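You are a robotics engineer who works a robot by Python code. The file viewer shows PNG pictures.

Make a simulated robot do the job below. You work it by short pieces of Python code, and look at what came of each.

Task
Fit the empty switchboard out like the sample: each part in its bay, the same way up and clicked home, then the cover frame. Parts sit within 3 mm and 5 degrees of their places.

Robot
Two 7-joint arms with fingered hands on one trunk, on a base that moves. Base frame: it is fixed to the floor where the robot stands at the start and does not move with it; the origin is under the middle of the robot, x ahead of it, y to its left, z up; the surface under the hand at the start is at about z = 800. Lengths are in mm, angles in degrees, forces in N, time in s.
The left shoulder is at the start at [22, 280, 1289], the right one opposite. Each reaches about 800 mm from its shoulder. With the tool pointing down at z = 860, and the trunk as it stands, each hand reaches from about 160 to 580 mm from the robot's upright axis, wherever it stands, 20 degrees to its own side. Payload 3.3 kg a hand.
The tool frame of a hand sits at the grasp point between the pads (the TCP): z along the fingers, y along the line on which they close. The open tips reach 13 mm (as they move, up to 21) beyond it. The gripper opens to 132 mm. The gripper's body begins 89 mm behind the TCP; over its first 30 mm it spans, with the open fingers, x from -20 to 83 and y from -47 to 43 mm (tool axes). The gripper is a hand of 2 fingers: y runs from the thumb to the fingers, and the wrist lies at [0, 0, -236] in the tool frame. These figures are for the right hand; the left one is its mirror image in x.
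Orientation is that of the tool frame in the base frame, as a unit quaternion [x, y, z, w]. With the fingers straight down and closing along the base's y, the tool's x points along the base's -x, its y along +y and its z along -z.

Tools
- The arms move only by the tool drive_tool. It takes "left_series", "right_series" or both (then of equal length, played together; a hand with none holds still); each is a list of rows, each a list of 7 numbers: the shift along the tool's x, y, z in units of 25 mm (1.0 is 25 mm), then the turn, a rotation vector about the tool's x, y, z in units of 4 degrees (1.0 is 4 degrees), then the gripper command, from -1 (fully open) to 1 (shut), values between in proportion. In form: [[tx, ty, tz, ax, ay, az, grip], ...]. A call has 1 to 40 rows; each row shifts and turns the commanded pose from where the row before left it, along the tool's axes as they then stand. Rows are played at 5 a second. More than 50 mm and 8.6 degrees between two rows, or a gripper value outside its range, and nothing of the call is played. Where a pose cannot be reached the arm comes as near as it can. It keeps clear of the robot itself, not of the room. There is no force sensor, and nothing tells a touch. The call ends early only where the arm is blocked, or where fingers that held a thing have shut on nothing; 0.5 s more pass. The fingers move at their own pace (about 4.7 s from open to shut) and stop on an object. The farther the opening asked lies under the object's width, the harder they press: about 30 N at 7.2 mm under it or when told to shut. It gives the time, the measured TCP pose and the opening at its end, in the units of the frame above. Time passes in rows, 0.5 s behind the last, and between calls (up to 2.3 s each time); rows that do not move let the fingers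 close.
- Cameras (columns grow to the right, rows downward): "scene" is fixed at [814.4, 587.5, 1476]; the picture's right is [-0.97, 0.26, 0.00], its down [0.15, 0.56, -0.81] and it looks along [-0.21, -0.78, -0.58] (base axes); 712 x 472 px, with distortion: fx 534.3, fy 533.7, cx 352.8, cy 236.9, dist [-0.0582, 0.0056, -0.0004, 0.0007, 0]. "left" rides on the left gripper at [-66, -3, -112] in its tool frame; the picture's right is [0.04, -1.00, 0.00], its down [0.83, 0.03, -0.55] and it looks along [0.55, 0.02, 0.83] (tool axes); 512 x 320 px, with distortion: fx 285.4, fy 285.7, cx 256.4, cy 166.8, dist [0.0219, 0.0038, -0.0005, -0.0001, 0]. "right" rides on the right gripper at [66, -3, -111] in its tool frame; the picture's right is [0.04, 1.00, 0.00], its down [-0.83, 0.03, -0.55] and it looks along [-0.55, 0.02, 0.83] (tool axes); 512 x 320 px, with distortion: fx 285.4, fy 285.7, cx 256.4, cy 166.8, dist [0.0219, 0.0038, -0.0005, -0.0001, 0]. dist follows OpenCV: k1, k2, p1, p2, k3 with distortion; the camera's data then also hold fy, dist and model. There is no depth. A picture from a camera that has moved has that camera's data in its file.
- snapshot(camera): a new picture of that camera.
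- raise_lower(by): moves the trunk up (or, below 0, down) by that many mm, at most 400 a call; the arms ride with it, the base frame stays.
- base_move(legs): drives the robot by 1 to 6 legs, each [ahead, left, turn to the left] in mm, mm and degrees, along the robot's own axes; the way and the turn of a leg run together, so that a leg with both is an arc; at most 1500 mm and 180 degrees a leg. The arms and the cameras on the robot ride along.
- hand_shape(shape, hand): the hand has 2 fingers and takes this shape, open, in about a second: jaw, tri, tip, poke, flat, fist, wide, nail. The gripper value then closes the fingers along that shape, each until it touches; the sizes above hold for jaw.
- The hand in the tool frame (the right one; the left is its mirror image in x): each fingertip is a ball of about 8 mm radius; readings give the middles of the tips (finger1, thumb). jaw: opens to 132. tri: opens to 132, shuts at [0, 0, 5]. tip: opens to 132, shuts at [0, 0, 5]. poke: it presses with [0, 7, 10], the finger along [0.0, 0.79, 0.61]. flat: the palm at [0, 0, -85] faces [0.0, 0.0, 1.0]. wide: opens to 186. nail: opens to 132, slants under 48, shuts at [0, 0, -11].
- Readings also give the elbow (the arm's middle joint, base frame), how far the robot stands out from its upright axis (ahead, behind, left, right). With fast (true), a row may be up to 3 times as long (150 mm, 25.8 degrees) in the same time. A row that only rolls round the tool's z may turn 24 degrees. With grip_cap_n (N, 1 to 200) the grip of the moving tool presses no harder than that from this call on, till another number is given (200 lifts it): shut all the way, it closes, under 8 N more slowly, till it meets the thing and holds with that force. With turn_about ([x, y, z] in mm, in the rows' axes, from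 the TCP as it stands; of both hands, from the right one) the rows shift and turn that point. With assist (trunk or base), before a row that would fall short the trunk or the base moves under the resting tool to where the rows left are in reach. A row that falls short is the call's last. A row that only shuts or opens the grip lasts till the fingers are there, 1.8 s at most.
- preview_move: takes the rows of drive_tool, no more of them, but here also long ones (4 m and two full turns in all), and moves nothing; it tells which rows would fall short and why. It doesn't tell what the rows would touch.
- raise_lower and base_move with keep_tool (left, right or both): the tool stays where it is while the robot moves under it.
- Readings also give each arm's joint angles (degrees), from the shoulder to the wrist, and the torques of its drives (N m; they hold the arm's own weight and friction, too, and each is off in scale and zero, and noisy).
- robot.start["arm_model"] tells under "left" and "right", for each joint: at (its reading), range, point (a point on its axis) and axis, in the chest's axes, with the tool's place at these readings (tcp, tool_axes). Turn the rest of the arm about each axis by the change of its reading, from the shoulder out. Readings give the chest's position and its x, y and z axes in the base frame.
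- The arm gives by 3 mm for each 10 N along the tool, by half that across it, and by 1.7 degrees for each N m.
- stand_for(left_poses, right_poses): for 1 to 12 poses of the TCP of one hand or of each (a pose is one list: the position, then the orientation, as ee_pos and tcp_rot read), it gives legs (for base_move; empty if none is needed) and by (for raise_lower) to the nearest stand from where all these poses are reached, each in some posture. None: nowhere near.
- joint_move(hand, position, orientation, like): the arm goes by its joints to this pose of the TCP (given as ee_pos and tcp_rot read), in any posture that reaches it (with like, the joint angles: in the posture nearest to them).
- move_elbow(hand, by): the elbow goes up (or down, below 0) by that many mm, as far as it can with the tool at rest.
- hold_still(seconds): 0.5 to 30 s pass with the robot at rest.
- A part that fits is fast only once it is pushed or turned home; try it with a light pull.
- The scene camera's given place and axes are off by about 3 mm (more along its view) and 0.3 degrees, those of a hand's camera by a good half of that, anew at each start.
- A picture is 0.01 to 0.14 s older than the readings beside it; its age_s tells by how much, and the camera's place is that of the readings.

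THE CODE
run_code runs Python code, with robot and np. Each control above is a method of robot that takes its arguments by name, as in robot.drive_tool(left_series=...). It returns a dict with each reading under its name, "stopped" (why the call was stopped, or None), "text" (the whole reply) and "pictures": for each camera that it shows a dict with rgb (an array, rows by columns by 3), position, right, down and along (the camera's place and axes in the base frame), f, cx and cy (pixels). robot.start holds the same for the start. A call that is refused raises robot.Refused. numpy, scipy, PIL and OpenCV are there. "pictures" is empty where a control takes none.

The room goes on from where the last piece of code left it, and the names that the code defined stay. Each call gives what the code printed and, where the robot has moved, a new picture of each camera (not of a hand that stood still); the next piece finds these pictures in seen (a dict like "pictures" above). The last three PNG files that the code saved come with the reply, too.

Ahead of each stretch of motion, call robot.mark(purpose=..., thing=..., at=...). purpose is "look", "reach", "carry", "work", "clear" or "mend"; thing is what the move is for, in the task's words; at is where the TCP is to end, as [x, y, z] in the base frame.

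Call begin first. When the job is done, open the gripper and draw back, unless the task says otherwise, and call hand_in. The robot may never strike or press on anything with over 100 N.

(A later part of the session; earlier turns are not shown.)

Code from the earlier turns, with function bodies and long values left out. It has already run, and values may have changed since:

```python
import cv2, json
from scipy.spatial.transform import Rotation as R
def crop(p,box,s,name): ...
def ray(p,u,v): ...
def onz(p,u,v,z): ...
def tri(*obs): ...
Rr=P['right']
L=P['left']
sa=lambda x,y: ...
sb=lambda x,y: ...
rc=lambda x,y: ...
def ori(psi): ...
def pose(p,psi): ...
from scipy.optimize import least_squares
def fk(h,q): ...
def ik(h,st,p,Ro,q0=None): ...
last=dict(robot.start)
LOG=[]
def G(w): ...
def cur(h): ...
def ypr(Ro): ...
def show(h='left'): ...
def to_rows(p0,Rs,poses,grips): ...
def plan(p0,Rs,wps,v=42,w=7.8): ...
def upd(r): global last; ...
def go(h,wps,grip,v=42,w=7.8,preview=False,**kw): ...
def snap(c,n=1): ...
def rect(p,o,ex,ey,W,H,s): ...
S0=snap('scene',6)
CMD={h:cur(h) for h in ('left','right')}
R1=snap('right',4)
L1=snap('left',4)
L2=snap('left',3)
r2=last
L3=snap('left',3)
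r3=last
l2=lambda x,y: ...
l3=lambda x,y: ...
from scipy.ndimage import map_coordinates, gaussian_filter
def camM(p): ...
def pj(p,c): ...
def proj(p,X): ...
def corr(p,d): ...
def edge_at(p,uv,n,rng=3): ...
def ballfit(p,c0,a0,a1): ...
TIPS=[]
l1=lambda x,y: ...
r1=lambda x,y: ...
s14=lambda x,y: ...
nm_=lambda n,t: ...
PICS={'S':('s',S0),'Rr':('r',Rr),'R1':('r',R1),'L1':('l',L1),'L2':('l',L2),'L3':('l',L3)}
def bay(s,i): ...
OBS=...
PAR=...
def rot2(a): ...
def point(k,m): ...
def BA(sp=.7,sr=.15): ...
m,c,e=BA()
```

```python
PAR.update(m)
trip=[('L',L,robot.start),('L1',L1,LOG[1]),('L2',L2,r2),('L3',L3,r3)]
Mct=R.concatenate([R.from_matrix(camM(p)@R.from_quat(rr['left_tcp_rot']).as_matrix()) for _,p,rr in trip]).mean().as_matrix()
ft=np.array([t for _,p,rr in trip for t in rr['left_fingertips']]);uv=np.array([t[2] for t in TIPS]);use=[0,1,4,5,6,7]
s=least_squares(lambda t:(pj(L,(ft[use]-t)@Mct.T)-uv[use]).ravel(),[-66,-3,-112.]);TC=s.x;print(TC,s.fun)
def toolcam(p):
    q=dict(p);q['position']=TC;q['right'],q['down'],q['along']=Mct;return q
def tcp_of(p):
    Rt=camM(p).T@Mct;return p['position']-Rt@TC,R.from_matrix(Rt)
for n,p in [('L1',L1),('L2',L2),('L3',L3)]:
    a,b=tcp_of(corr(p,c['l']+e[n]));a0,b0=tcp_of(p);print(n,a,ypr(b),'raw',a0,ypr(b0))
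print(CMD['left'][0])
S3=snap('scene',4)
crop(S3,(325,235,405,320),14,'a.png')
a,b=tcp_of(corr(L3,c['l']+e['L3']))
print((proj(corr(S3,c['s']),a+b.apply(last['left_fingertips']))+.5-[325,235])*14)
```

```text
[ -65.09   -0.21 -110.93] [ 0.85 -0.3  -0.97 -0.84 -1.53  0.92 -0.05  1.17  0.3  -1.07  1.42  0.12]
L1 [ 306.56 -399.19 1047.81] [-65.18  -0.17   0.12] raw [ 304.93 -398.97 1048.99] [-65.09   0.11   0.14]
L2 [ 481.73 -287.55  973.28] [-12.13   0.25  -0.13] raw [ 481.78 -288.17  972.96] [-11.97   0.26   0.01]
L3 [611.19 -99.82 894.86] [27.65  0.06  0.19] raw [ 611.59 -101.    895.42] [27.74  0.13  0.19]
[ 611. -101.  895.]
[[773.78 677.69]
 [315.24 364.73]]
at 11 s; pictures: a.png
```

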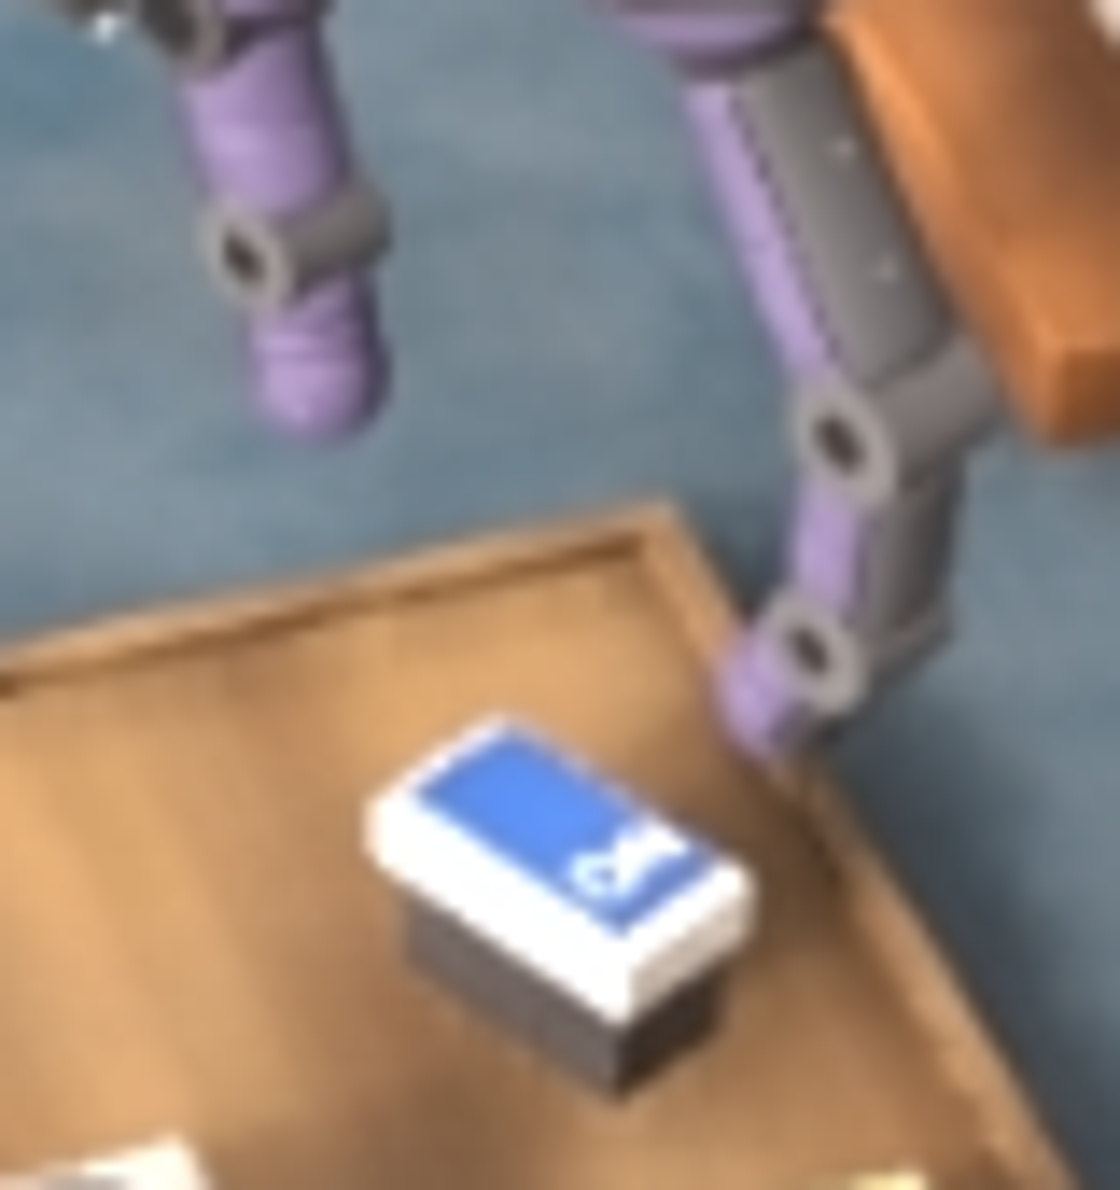

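```python
robot.mark(purpose='reach',thing='blue switch',at=[607.4,-103.2,836])
r=go('left',[([607.4,-103.2,836],30.4)],G(56),v=22)
L4=snap('left',3);S4=snap('scene',4);r4=last
crop(L4,(166,90,346,210),8,'a.png')
crop(S4,(325,255,405,330),14,'b.png')
a,b=tcp_of(L4);print(a,ypr(b))
print((proj(corr(S4,c['s']),a+b.apply(last['left_fingertips']))+.5-[325,255])*14)
```

```text
t 12.4 stopped None left [ 608.6 -100.6  835.7] ypr [30.27  0.02  0.36] w 55.4 
  q [86.4, 75.3, -123.9, 105.1, -53.6, -10.2, -58.0] tq [6.5, 1.03, 3.6, 0.45, 0.06, -0.08, -0.04] tips [[0.1, 36.6, 5.1], [-0.1, -35.6, 5.3]] elb [618.8, 58.1, 1264.5] chest [68.6, -76.0, 1289.0]
[ 611.01 -101.91  836.45] [30.15 -0.02  0.34]
[[745.59 715.69]
 [341.1  454.14]]
at 12 s; pictures: scene, left, a.png, b.png
```

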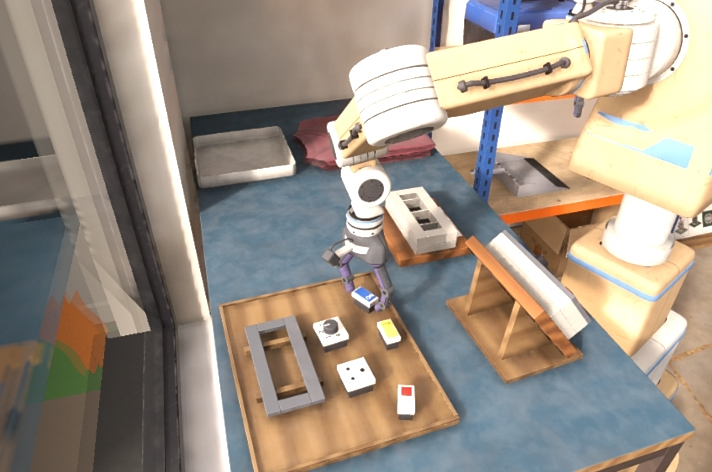

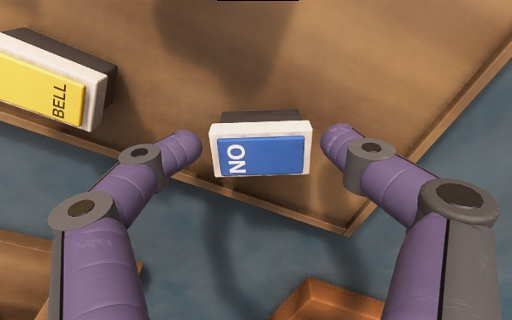

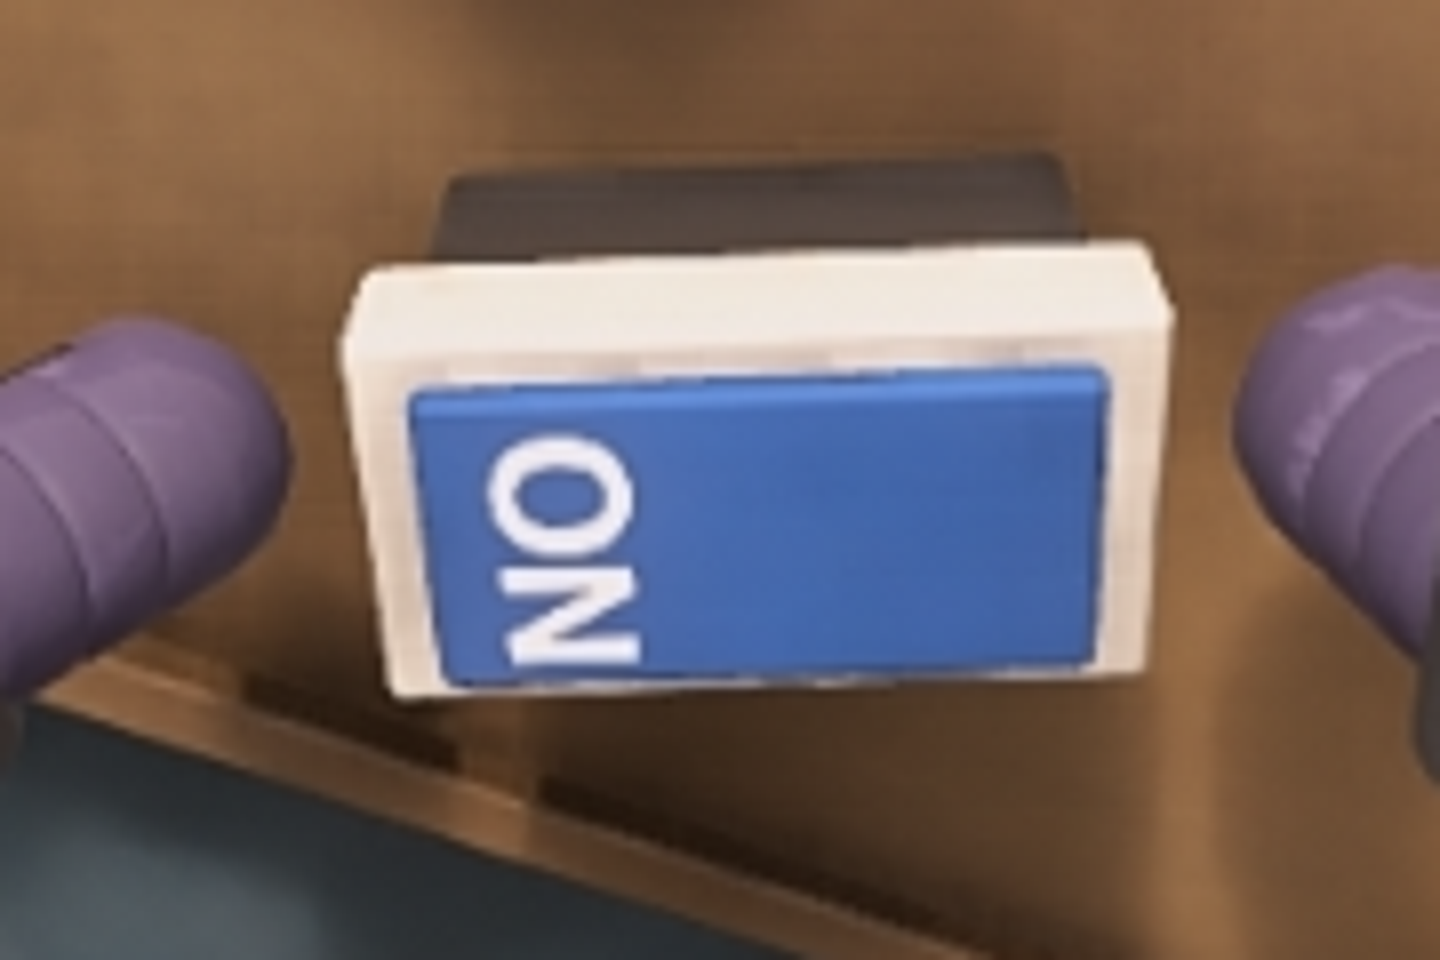

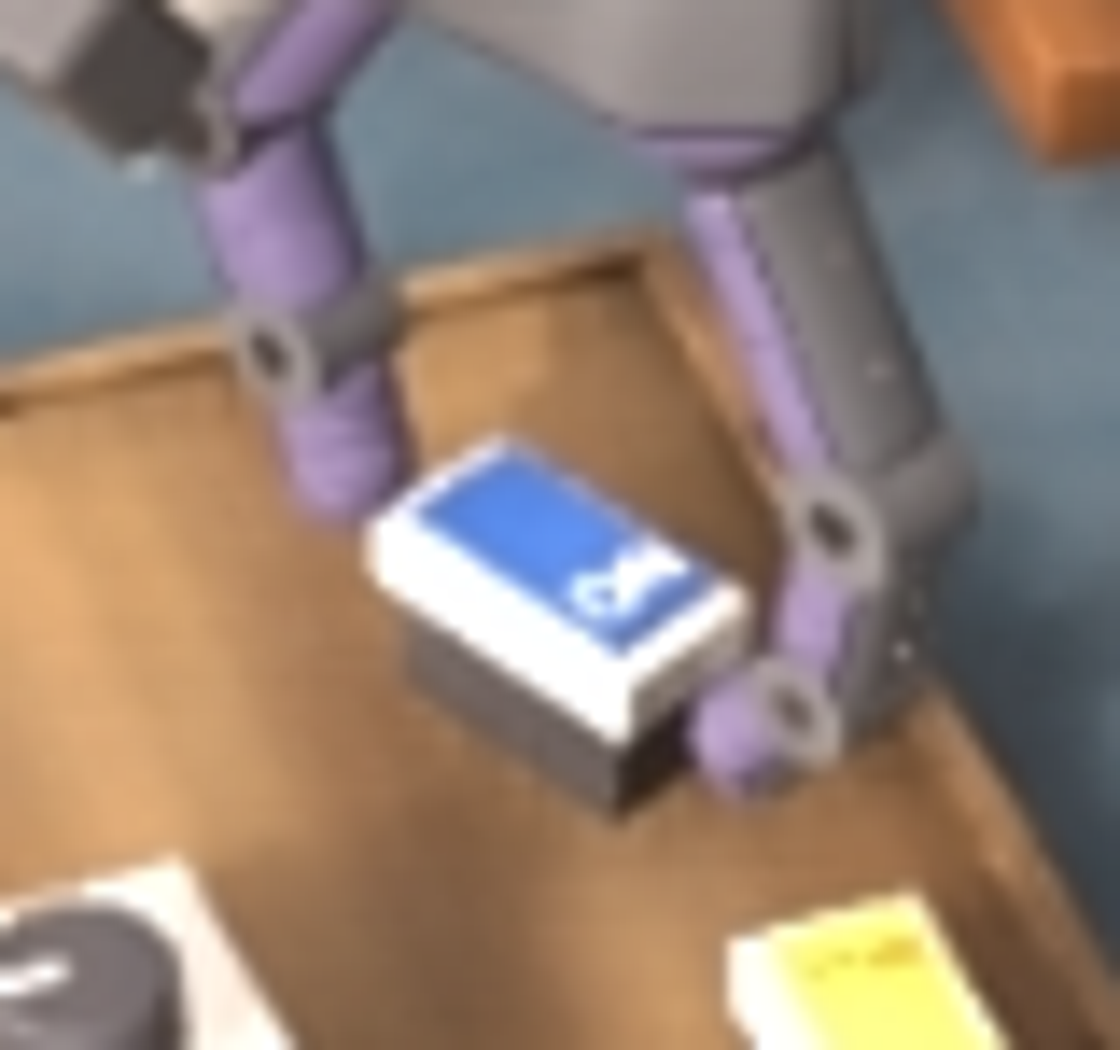

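```python
def grip(g,n=1,**kw):
    r=upd(robot.drive_tool(left_series=[[0,0,0,0,0,0,g]]*n,**kw));show();return r
robot.mark(purpose='reach',thing='blue switch',at=[604.8,-104.7,836.6])
go('left',[([604.8,-104.7,836.6],30.3)],G(52))
grip(1,grip_cap_n=18)
L5=snap('left',2);S5=snap('scene',3)
crop(L5,(166,90,346,210),8,'a.png')
crop(S5,(325,255,405,330),14,'b.png')
```

```text
t 13.1 stopped None left [ 604.9 -102.5  836.3] ypr [30.27  0.05  0.25] w 48.9 
  q [86.3, 75.0, -123.7, 105.8, -53.7, -10.7, -57.2] tq [6.85, 0.67, 3.78, 0.01, 0.0, 0.1, -0.02] tips [[0.6, 31.3, 5.3], [-0.1, -33.5, 3.6]] elb [618.3, 55.8, 1267.1] chest [68.6, -76.0, 1289.0]
t 14.2 stopped None left [ 605.1 -102.4  836.2] ypr [30.27  0.05  0.25] w 40.1 
  q [86.3, 75.1, -123.7, 105.7, -53.7, -10.6, -57.3] tq [6.32, 0.49, 3.68, 0.27, 0.0, 0.01, 0.05] tips [[0.2, 28.6, 5.6], [0.5, -28.5, 4.4]] elb [618.3, 55.8, 1267.1] chest [68.6, -75.9, 1289.0]
at 14 s; pictures: scene, left, a.png, b.png
```

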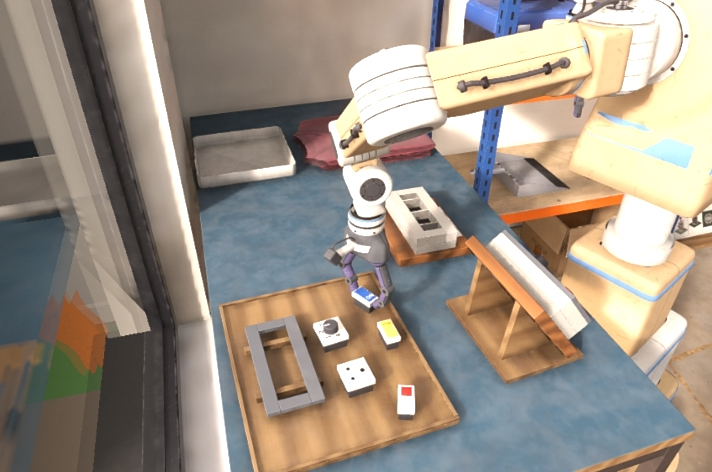

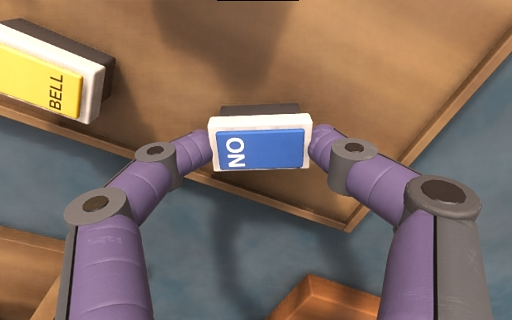

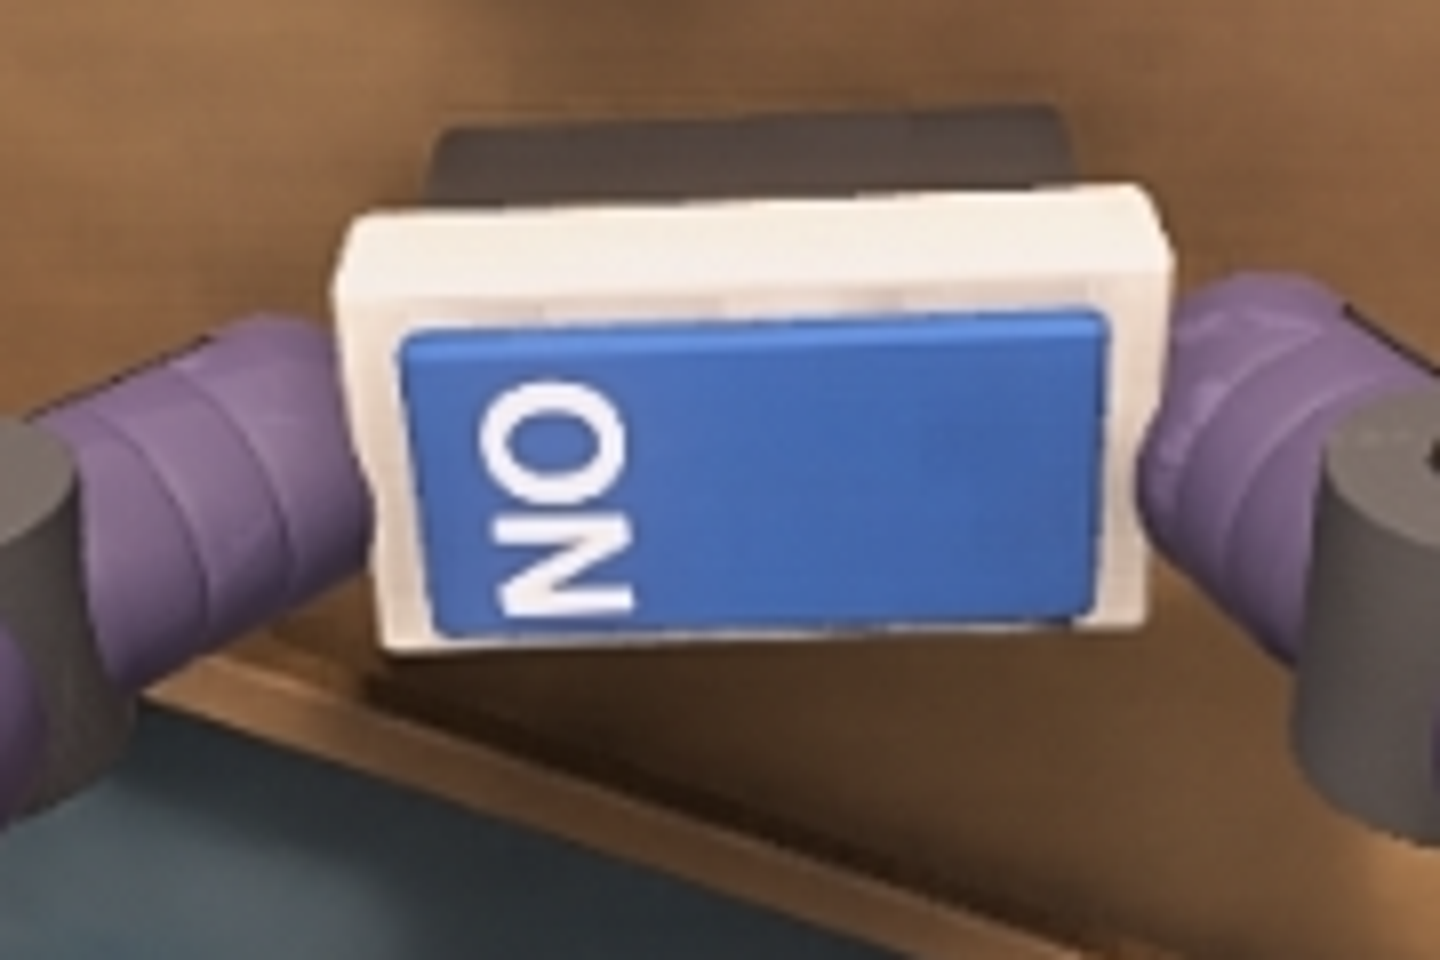

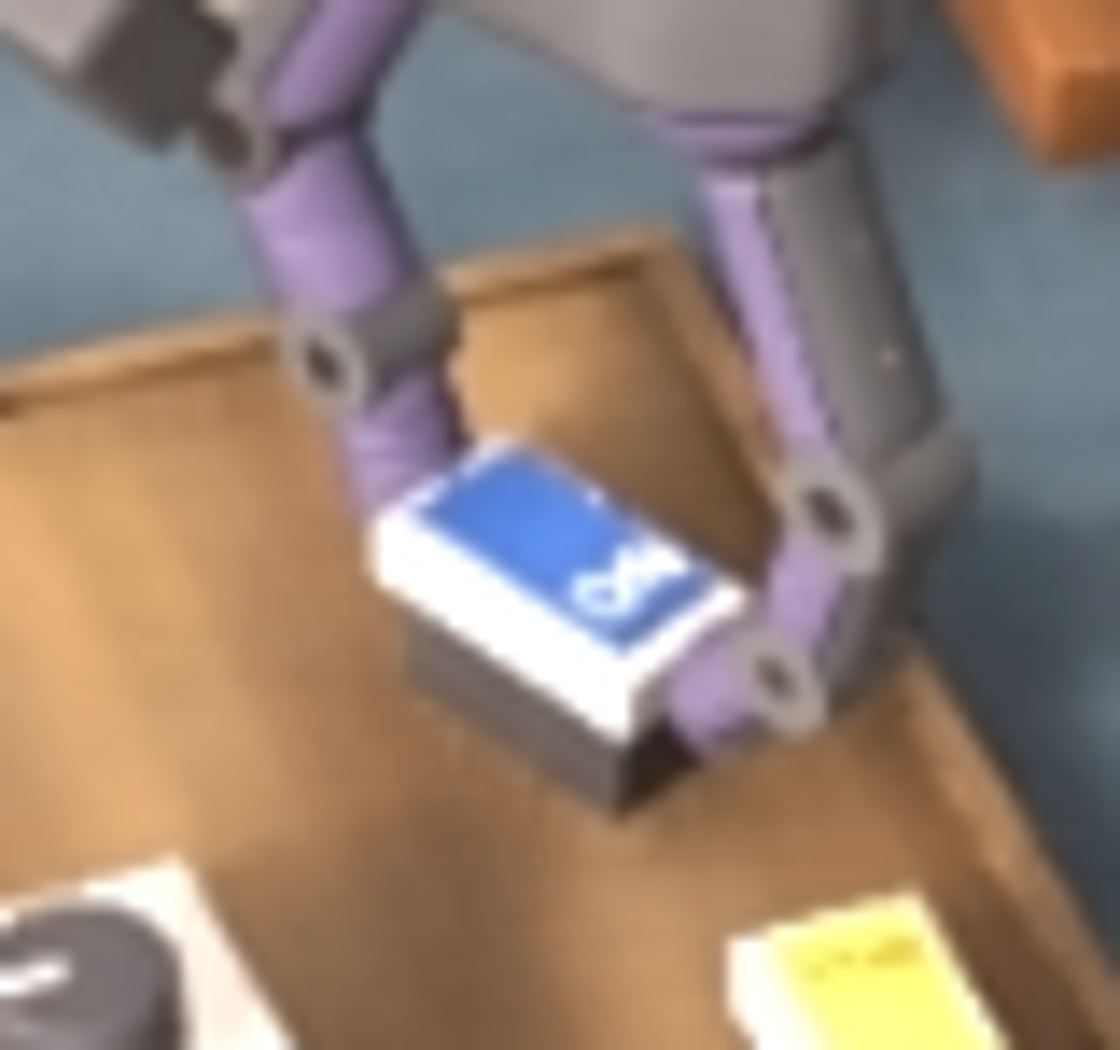

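```python
robot.mark(purpose='carry',thing='blue switch',at=[431.5,-362.5,897])
wp=[([603,-107,875],33),([530,-235,925],62),([436,-357,918],90),([431.5,-362.5,897],91.6)]
go('left',wp,1,preview=True)
go('left',wp,1)
L6=snap('left',3);S6=snap('scene',4);R6=snap('right',4);r6=last
crop(L6,(156,0,356,190),7,'a.png')
crop(S6,(370,150,470,260),11,'b.png')
crop(R6,(262,220,412,320),9,'c.png')
a,b=tcp_of(L6);print(a,ypr(b))
```

```text
12 every row is in reach
left fingertips at the last pose, as now bent (base frame): [[403.0, -361.0, 893.0], [459.0, -359.0, 893.0]]
t 17.1 stopped None left [ 429.  -360.3  895.4] ypr [91.46  0.08  0.41] w 39.7 
  q [89.7, 21.5, -110.3, 84.4, -69.1, 1.4, 39.7] tq [14.39, 0.36, 4.44, -0.27, 0.08, -0.05, 0.07] tips [[0.2, 28.6, 5.6], [0.5, -28.5, 4.4]] elb [521.1, -190.2, 1275.9] chest [66.5, -76.4, 1288.7]
[ 432.54 -359.99  897.87] [91.4  -0.01  0.43]
at 17 s; pictures: scene, left, a.png, b.png, c.png
```

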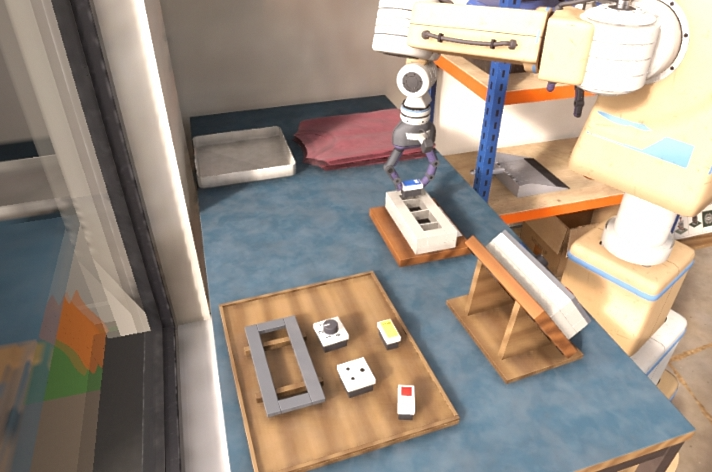

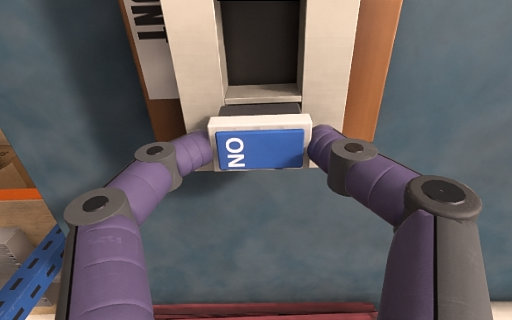

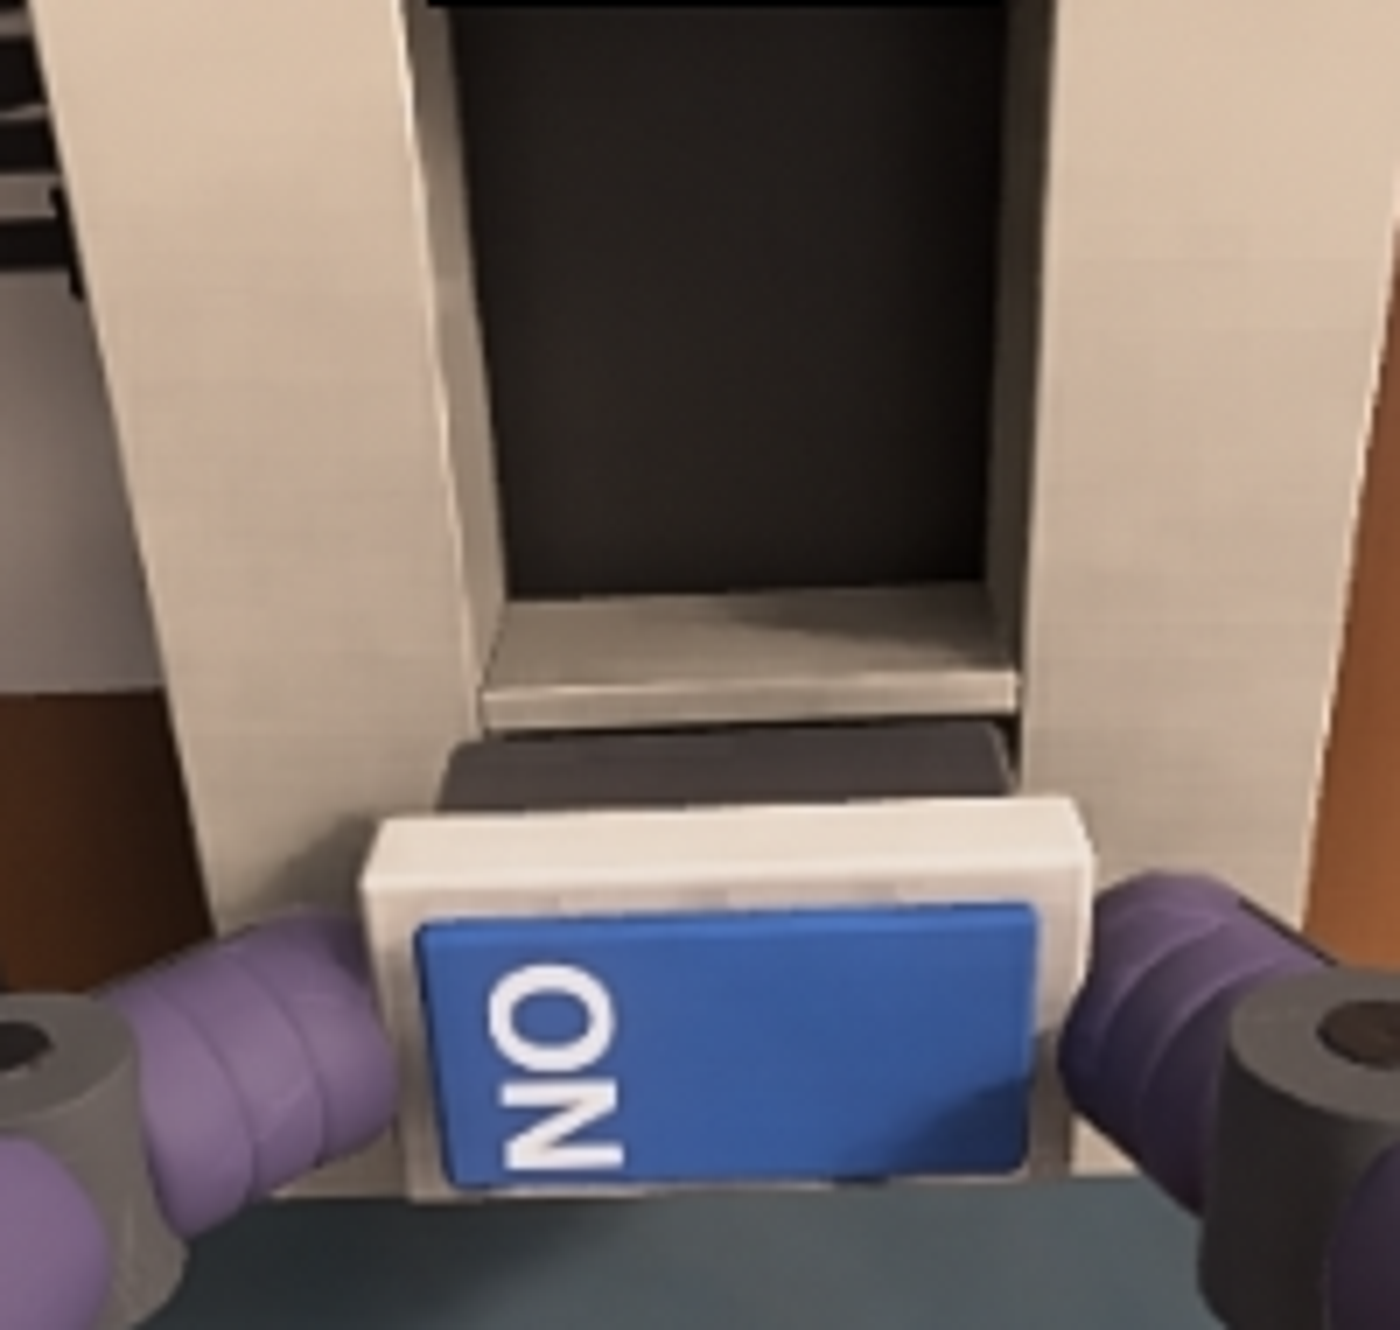

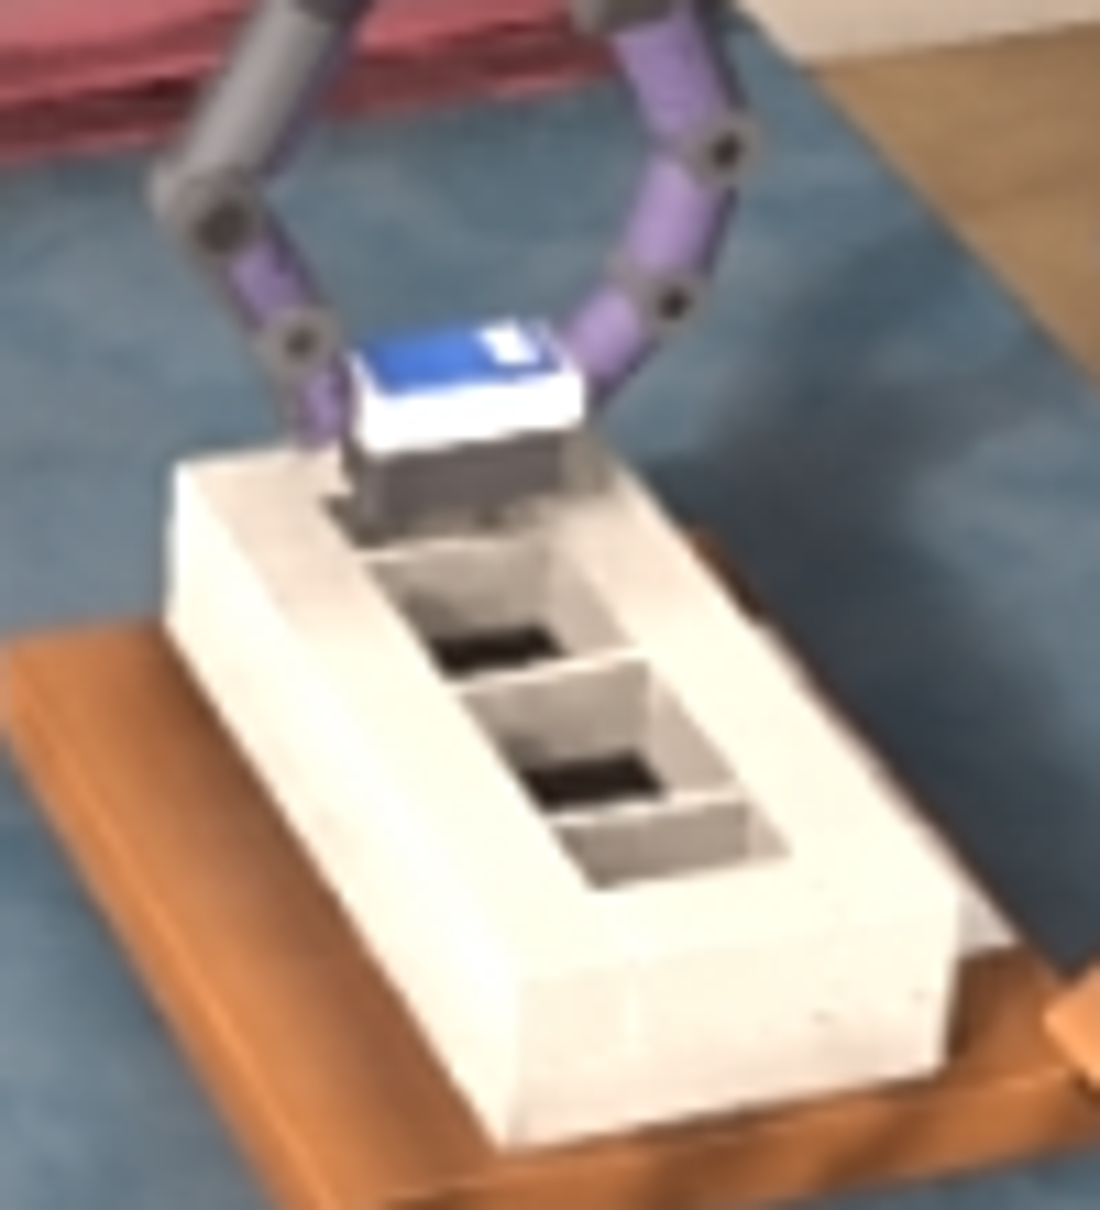

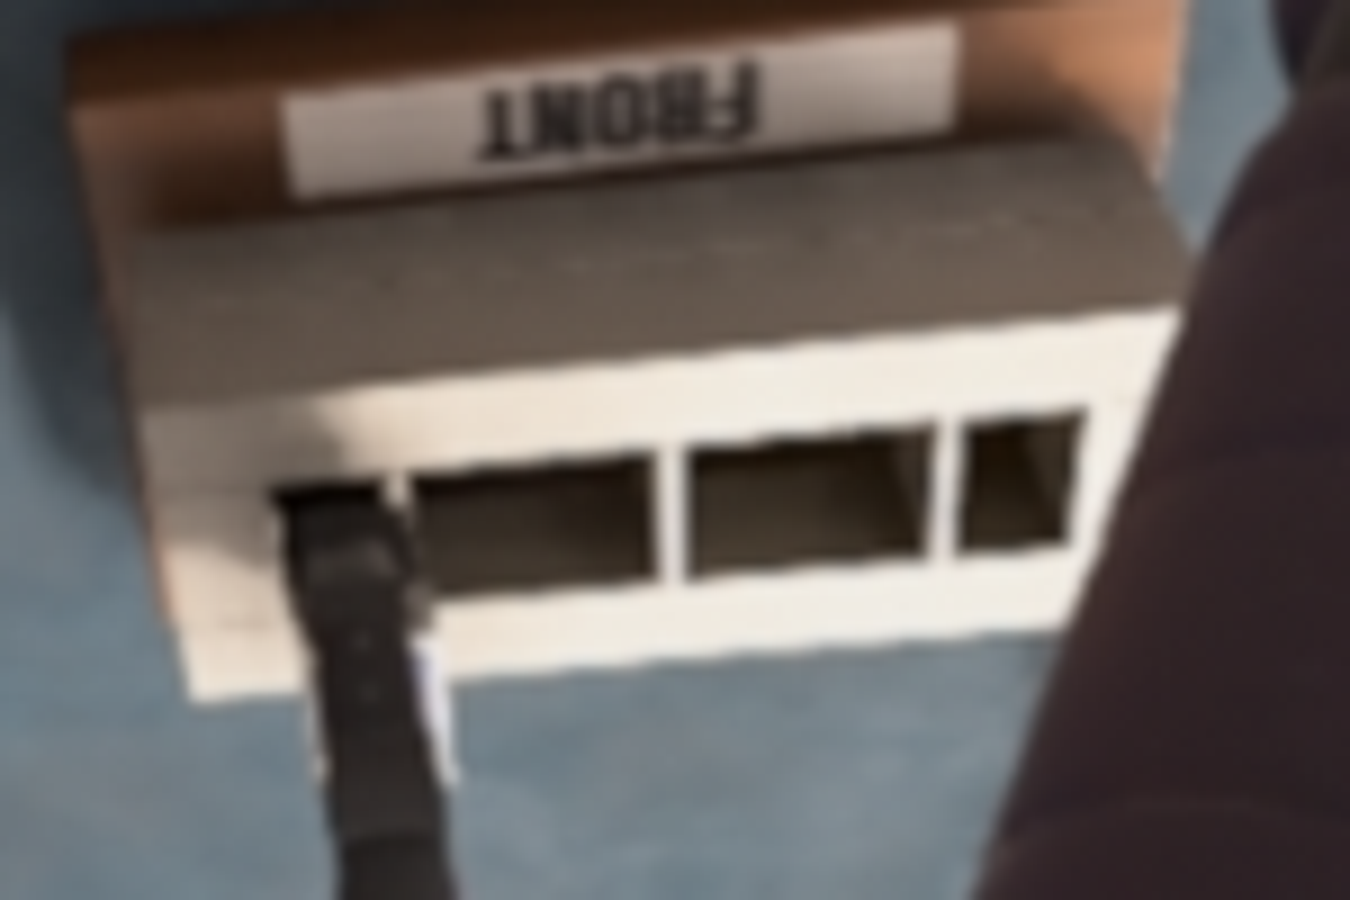

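```python
def lineobs(p,a,b,rng=1.5):
    a=np.array(a,float);b=np.array(b,float);N=max(6,int(np.linalg.norm(b-a)/1.5))
    uv=a+np.linspace(0,1,N)[:,None]*(b-a);d=(b-a)/np.linalg.norm(b-a);n=np.tile([-d[1],d[0]],(N,1))
    q,g=edge_at(p,uv,n,rng);ok=g>.3*np.median(g[g>0]);q=q[ok]
    K=np.array([[p['f'],0,p['cx']],[0,p['fy'],p['cy']],[0,0,1.]])
    z=cv2.undistortPoints(q[:,None,:],K,np.array(p['dist'],float))[:,0]
    t=z@d;w=z@n[0];s=least_squares(lambda x:(x[0]+x[1]*t-w)*p['f'],np.polyfit(t,w,1)[::-1],loss='cauchy',f_scale=.25).x
    return [np.r_[tt*d+(s[0]+s[1]*tt)*n[0],1] for tt in (t.min(),t.max())]
def cr(ox,oy,s): return lambda x,y:(ox+x/s-.5,oy+y/s-.5)
LOBS=[]
def addline(n,f,k1,k2,a,b,rng=1.5): LOBS.append((k1,k2,n,lineobs(PICS[n][1],f(*a),f(*b),rng)))
def addpt(n,f,k,xy): OBS.append((k,(n,*f(*xy))))
PICS.update(L4=('l',L4),L6=('l',L6),S6=('s',S6))
_point0=point
def point(k,m):
    if k[0] in ('bay','box','blue'): return _point0(k,m)
    if k[0]=='floor': return _point0(('bay',)+k[1:],m)-[0,0,m['dep']]
    n=k[0];wide=m['p']/2 if n[0] in 'ks' else 0
    d=[m['bl'],m['bw']+wide] if k[3] in (0,3) else [m['cl'],m['cw']+wide]
    loc=[k[1]*d[0],k[2]*d[1],m['z%d'%(1 if k[3]==3 else k[3])]-m['z2']]
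    return R.from_euler('ZYX',[m[n+'yaw'],m[n+'_p'],m[n+'_r']],degrees=True).apply(loc)+[m[n+'x'],m[n+'y'],m[n+'z']]
def newpart(n,x,y,z,yaw): PAR.update({n+'x':x,n+'y':y,n+'z':z,n+'yaw':yaw,n+'_p':0,n+'_r':0})
PAR['dep']=20;newpart('b6',430,-360,896,1.5)
f=cr(156,0,7)
addline('L6',f,bay(-1,0),bay(-1,7),(402,30),(474,660),1)
addline('L6',f,bay(1,0),bay(1,7),(1056,20),(1026,650))
addline('L6',f,('box',-1,1),('box',-1,-1),(32,20),(210,910))
addline('L6',f,('box',1,1),('box',1,-1),(1392,270),(1305,910))
addline('L6',f,bay(-1,6),bay(1,6),(495,732),(1005,714),1)
addline('L6',f,('box',-1,-1),('box',1,-1),(280,1200),(395,1197))
addline('L6',f,('box',-1,-1),('box',1,-1),(1080,1178),(1150,1176))
addline('L6',f,('floor',-1,5),('floor',1,5),(520,600),(975,583))
addline('L6',f,('floor',-1,0),('floor',-1,5),(452,30),(508,580))
addpt('L6',f,bay(-1,5),(481,688));addpt('L6',f,bay(1,5),(1021,670))
addline('L6',f,('b6',-1,1,1),('b6',1,1,1),(450,815),(1000,797))
for k,xy in [((-1,1,0),(456,744)),((1,1,0),(992,721)),((-1,1,1),(380,818)),((1,1,1),(1071,793)),((-1,1,2),(359,885)),((1,1,2),(1098,858)),((-1,-1,2),(408,1203)),((1,-1,2),(1070,1180))]: addpt('L6',f,('b6',)+k,xy)
f=cr(166,90,8)
for k,xy in [((-1,1,0),(450,174)),((1,1,0),(1058,149)),((-1,1,1),(366,267)),((1,1,1),(1146,238)),((-1,1,2),(339,347)),((1,1,2),(1176,316)),((-1,-1,2),(391,702)),((1,-1,2),(1146,674))]: addpt('L4',f,('blue',)+k,xy)
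f=cr(370,150,11)
for k,xy in [((1,1,1),(362,455)),((-1,1,1),(582,424)),((-1,1,2),(584,372)),((1,1,0),(380,530)),((-1,1,0),(562,500))]: addpt('S6',f,('b6',)+k,xy)
for k,xy in [(('box',1,-1),(176,464)),(('box',1,1),(518,975)),(('box',-1,1),(960,888)),(bay(1,7),(320,500)),(bay(1,0),(592,892)),(bay(-1,0),(793,855))]: addpt('S6',f,k,xy)
def BA(sp=1.0,sr=.12,quiet=False):
    ks=list(PAR);pn=[n for n in PICS if n[0]!='S']
    def un(x):
        m=dict(zip(ks,x));y=x[len(ks):].reshape(-1,6);return m,dict(zip('slr',y[:3])),dict(zip(pn,y[3:]))
    keys=set([k for k,_ in OBS]+[k for o in LOBS for k in o[:2]])
    by={n:([k for k,o in OBS if o[0]==n],np.array([o[1:] for k,o in OBS if o[0]==n])) for n in PICS}
    def f(x):
        m,c,e=un(x);PP={n:corr(p,c[t]+e.get(n,0)) for n,(t,p) in PICS.items()};X={k:point(k,m) for k in keys}
        r=[((proj(PP[n],[X[k] for k in kk])-uv)/(.35 if PICS[n][0]=='l' else .5)).ravel() for n,(kk,uv) in by.items() if kk]
        for k1,k2,n,ee in LOBS:
            p=PP[n];N=np.cross(X[k1]-p['position'],X[k2]-p['position']);N=np.array([p['right'],p['down'],p['along']])@N
            r.append(np.array(ee)@N/np.linalg.norm(N[:2])*p['f']/.25)
        return np.r_[np.concatenate(r),[m[k]/.4 for k in ks if '_' in k],c['s']/[3,3,4,.3,.3,.3],c['l']/[1.7,1.7,1,.17,.17,.17],c['r']/[1.7,1.7,2,.17,.17,.17],np.ravel([v/([sp]*3+[sr]*3) for v in e.values()])]
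    s=least_squares(f,np.r_[[PAR[k] for k in ks],np.zeros(6*(3+len(pn)))],loss='soft_l1',f_scale=2,max_nfev=15)
    m,c,e=un(s.x);sd=np.sqrt(np.diag(np.linalg.inv(s.jac.T@s.jac)))
    print('cost',2*s.cost,len(OBS)*2+len(LOBS)*2);print({k:(round(float(m[k]),2),round(float(sd[i]),2)) for i,k in enumerate(ks)});print(c);print(e);PAR.update(m);return m,c,e
m,c,e=BA()
def baycen(i,m): return (point(bay(1,2*i),m)+point(bay(-1,2*i+1),m))/2
print('bay',baycen(3,m),'body bottom',(point(('b6',1,1,0),m)+point(('b6',-1,-1,0),m))/2,'top',m['b6x'],m['b6y'],m['b6z'])
a,b=tcp_of(corr(L6,c['l']+e['L6']));print(a,ypr(b))
```

```text
cost 91.38554902822122 228
{'cx': (430.46, 0.68), 'cy': (-300.17, 0.71), 'yaw': (1.42, 0.13), 'z': (862.58, 1.39), 'hx': (20.25, 0.08), 'p': (24.44, 0.09), 't': (3.33, 0.11), 'e': (72.15, 0.25), 'a': (43.71, 0.17), 'b': (92.77, 0.31), 'bx': (608.13, 0.87), 'by': (-100.89, 0.99), 'byaw': (-59.8, 0.2), 'z0': (809.1, 1.81), 'z1': (826.59, 1.73), 'z2': (836.55, 1.68), 'cl': (22.39, 0.18), 'cw': (11.72, 0.11), 'bl': (19.46, 0.16), 'bw': (9.95, 0.31), 'dep': (20.85, 0.47), 'b6x': (430.11, 0.7), 'b6y': (-358.98, 0.82), 'b6z': (896.43, 1.57), 'b6yaw': (1.31, 0.23), 'b6_p': (0.42, 0.29), 'b6_r': (0.04, 0.3)}
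{'s': array([ 1.48, -1.61, -1.65,  0.12,  0.  ,  0.07]), 'l': array([-1.63,  0.02,  0.29,  0.09, -0.05,  0.07]), 'r': array([ 1.35,  0.41,  0.21, -0.01,  0.07,  0.01])}
{'Rr': array([-0.09,  0.37,  0.06, -0.04, -0.04,  0.04]), 'R1': array([ 0.55, -0.23, -0.01,  0.03,  0.07, -0.04]), 'L1': array([-0.53, -0.57,  0.18,  0.09, -0.02, -0.03]), 'L2': array([ 0.58,  0.95, -1.25, -0.04,  0.03,  0.12]), 'L3': array([-0.3 , -0.26,  0.13,  0.03, -0.02, -0.02]), 'L4': array([-0.22,  0.24,  0.23, -0.04,  0.01,  0.02]), 'L6': array([-0.04, -0.27,  0.89,  0.02, -0.02, -0.05])}
bay [ 431.98 -361.5   862.58] body bottom [ 429.9  -358.97  868.98] top 430.1065180509375 -358.98033961971237 896.4342130866553
[ 430.69 -360.2   896.63] [91.33 -0.11  0.48]
at 17 s; pictures: none, as the robot has not moved
```

```python
def rel(d,g,dpsi=0,v=42,**kw):
    p,Ro=CMD['left'];return go('left',[(p+np.array(d,float),R.from_euler('z',dpsi,degrees=True)*Ro)],g,v=v,**kw)
def at(d): return [round(float(x),1) for x in CMD['left'][0]+np.array(d,float)]
robot.mark(purpose='carry',thing='blue switch',at=at([2,-2.5,-4.5]))
rel([2.0,-2.5,-4.5],1,0.1)
L7=snap('left',3);S7=snap('scene',3)
crop(L7,(196,70,326,150),11,'a.png')
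crop(S7,(380,165,450,225),15,'b.png')
```

```text
t 18.4 stopped None left [ 432.6 -362.   891.2] ypr [91.94 -0.08  0.08] w 39.7 
  q [89.2, 21.0, -110.6, 83.1, -68.8, 1.1, 39.5] tq [13.8, 0.41, 4.49, -0.21, 0.07, -0.04, 0.05] tips [[0.2, 28.6, 5.6], [0.5, -28.5, 4.4]] elb [518.5, -190.3, 1272.0] chest [66.5, -76.4, 1288.7]
at 18 s; pictures: scene, left, a.png, b.png
```

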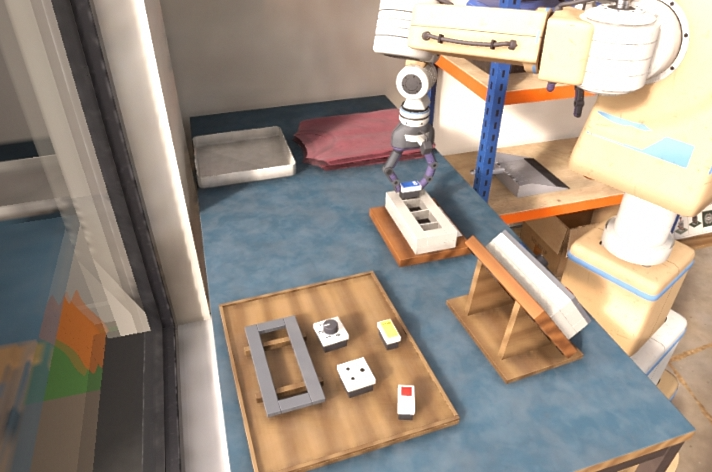

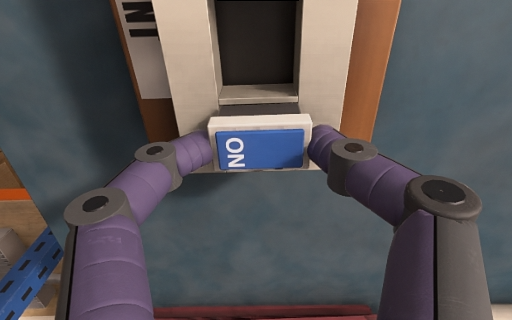

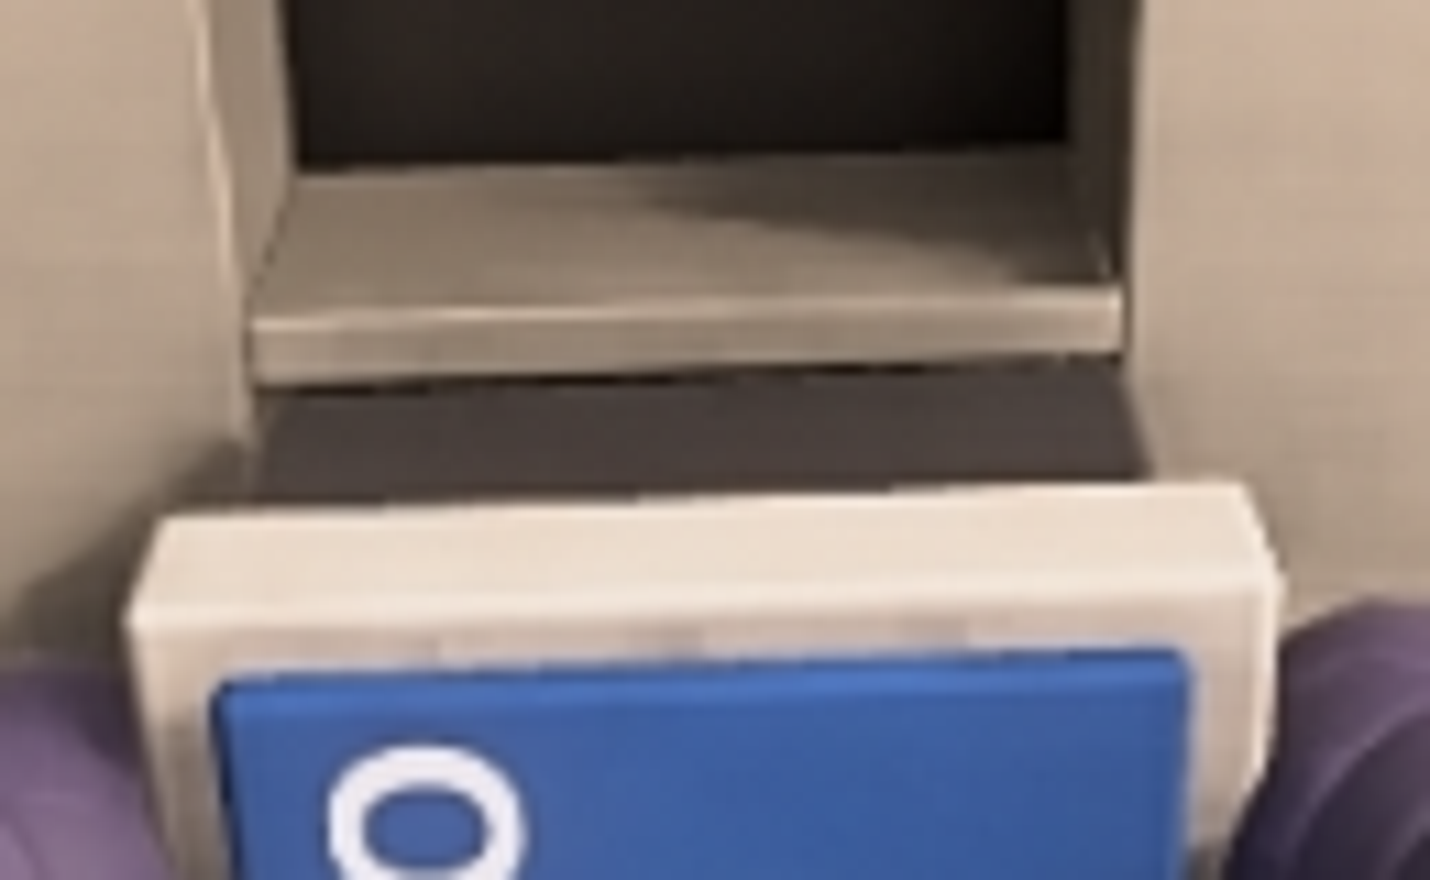

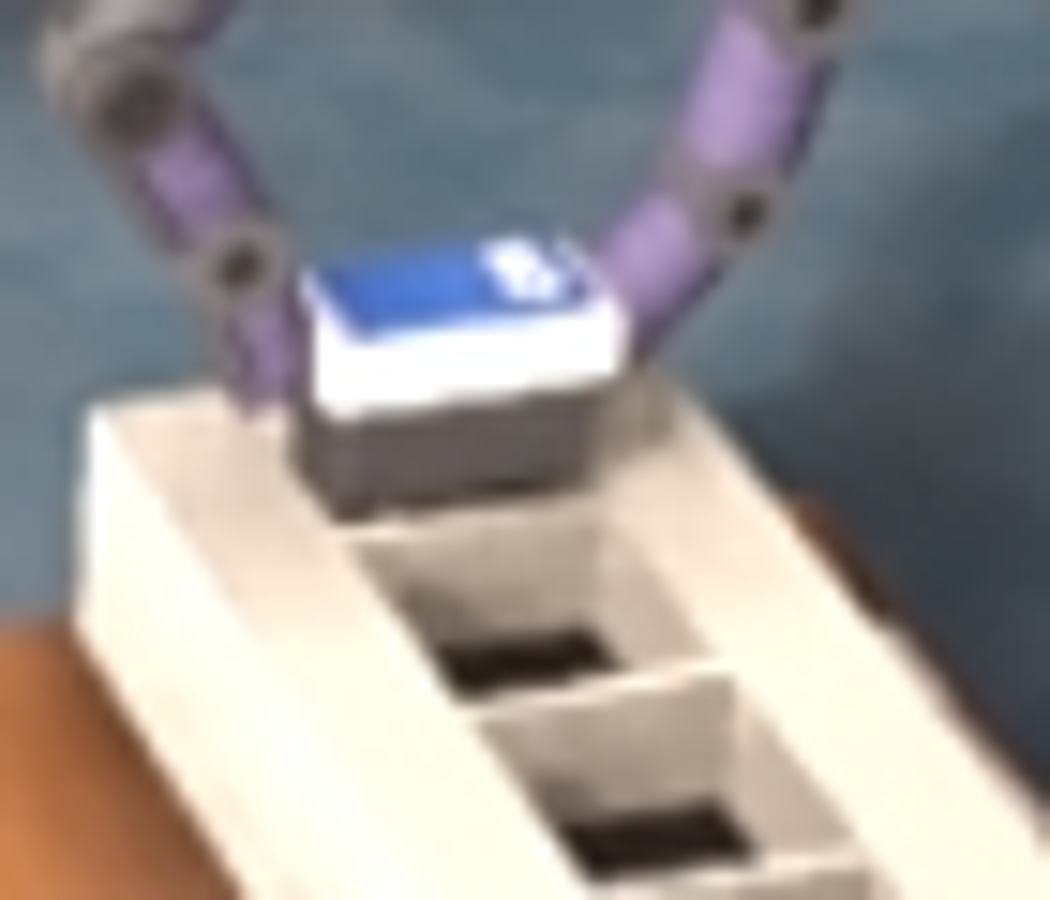

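```python
def steps(ds,g,**kw):
    p,Ro=CMD['left'];po=[];q=p.copy()
    for d in ds: q=q+np.array(d,float);po.append((q,Ro))
    gs=g if isinstance(g,list) else [g]*len(po)
    r=upd(robot.drive_tool(left_series=to_rows(p,Ro,po,gs),**kw));CMD['left']=po[-1]
    if r['stopped']: print(r['text']);CMD['left']=cur('left')
    show();print('  cmd',CMD['left'][0]);return r
robot.mark(purpose='carry',thing='blue switch',at=at([-.4,-.4,-7]))
steps([[-.4,-.4,-1],[0,0,-3],[0,0,-3]],1)
L8=snap('left',2)
crop(L8,(196,70,326,150),11,'a.png')
```

```text
t 19.3 stopped None left [ 432.4 -362.9  887.6] ypr [91.94 -0.09  0.24] w 40.1 
  q [88.5, 20.7, -110.9, 82.1, -68.3, 1.0, 38.9] tq [12.71, 0.71, 2.99, -0.96, -0.37, -0.24, -0.02] tips [[0.2, 28.6, 5.6], [0.2, -27.0, 4.3]] elb [519.9, -194.2, 1271.4] chest [66.2, -76.3, 1288.7]
  cmd [ 433.1 -365.4  885.5]
at 19 s; pictures: scene, left, a.png
```

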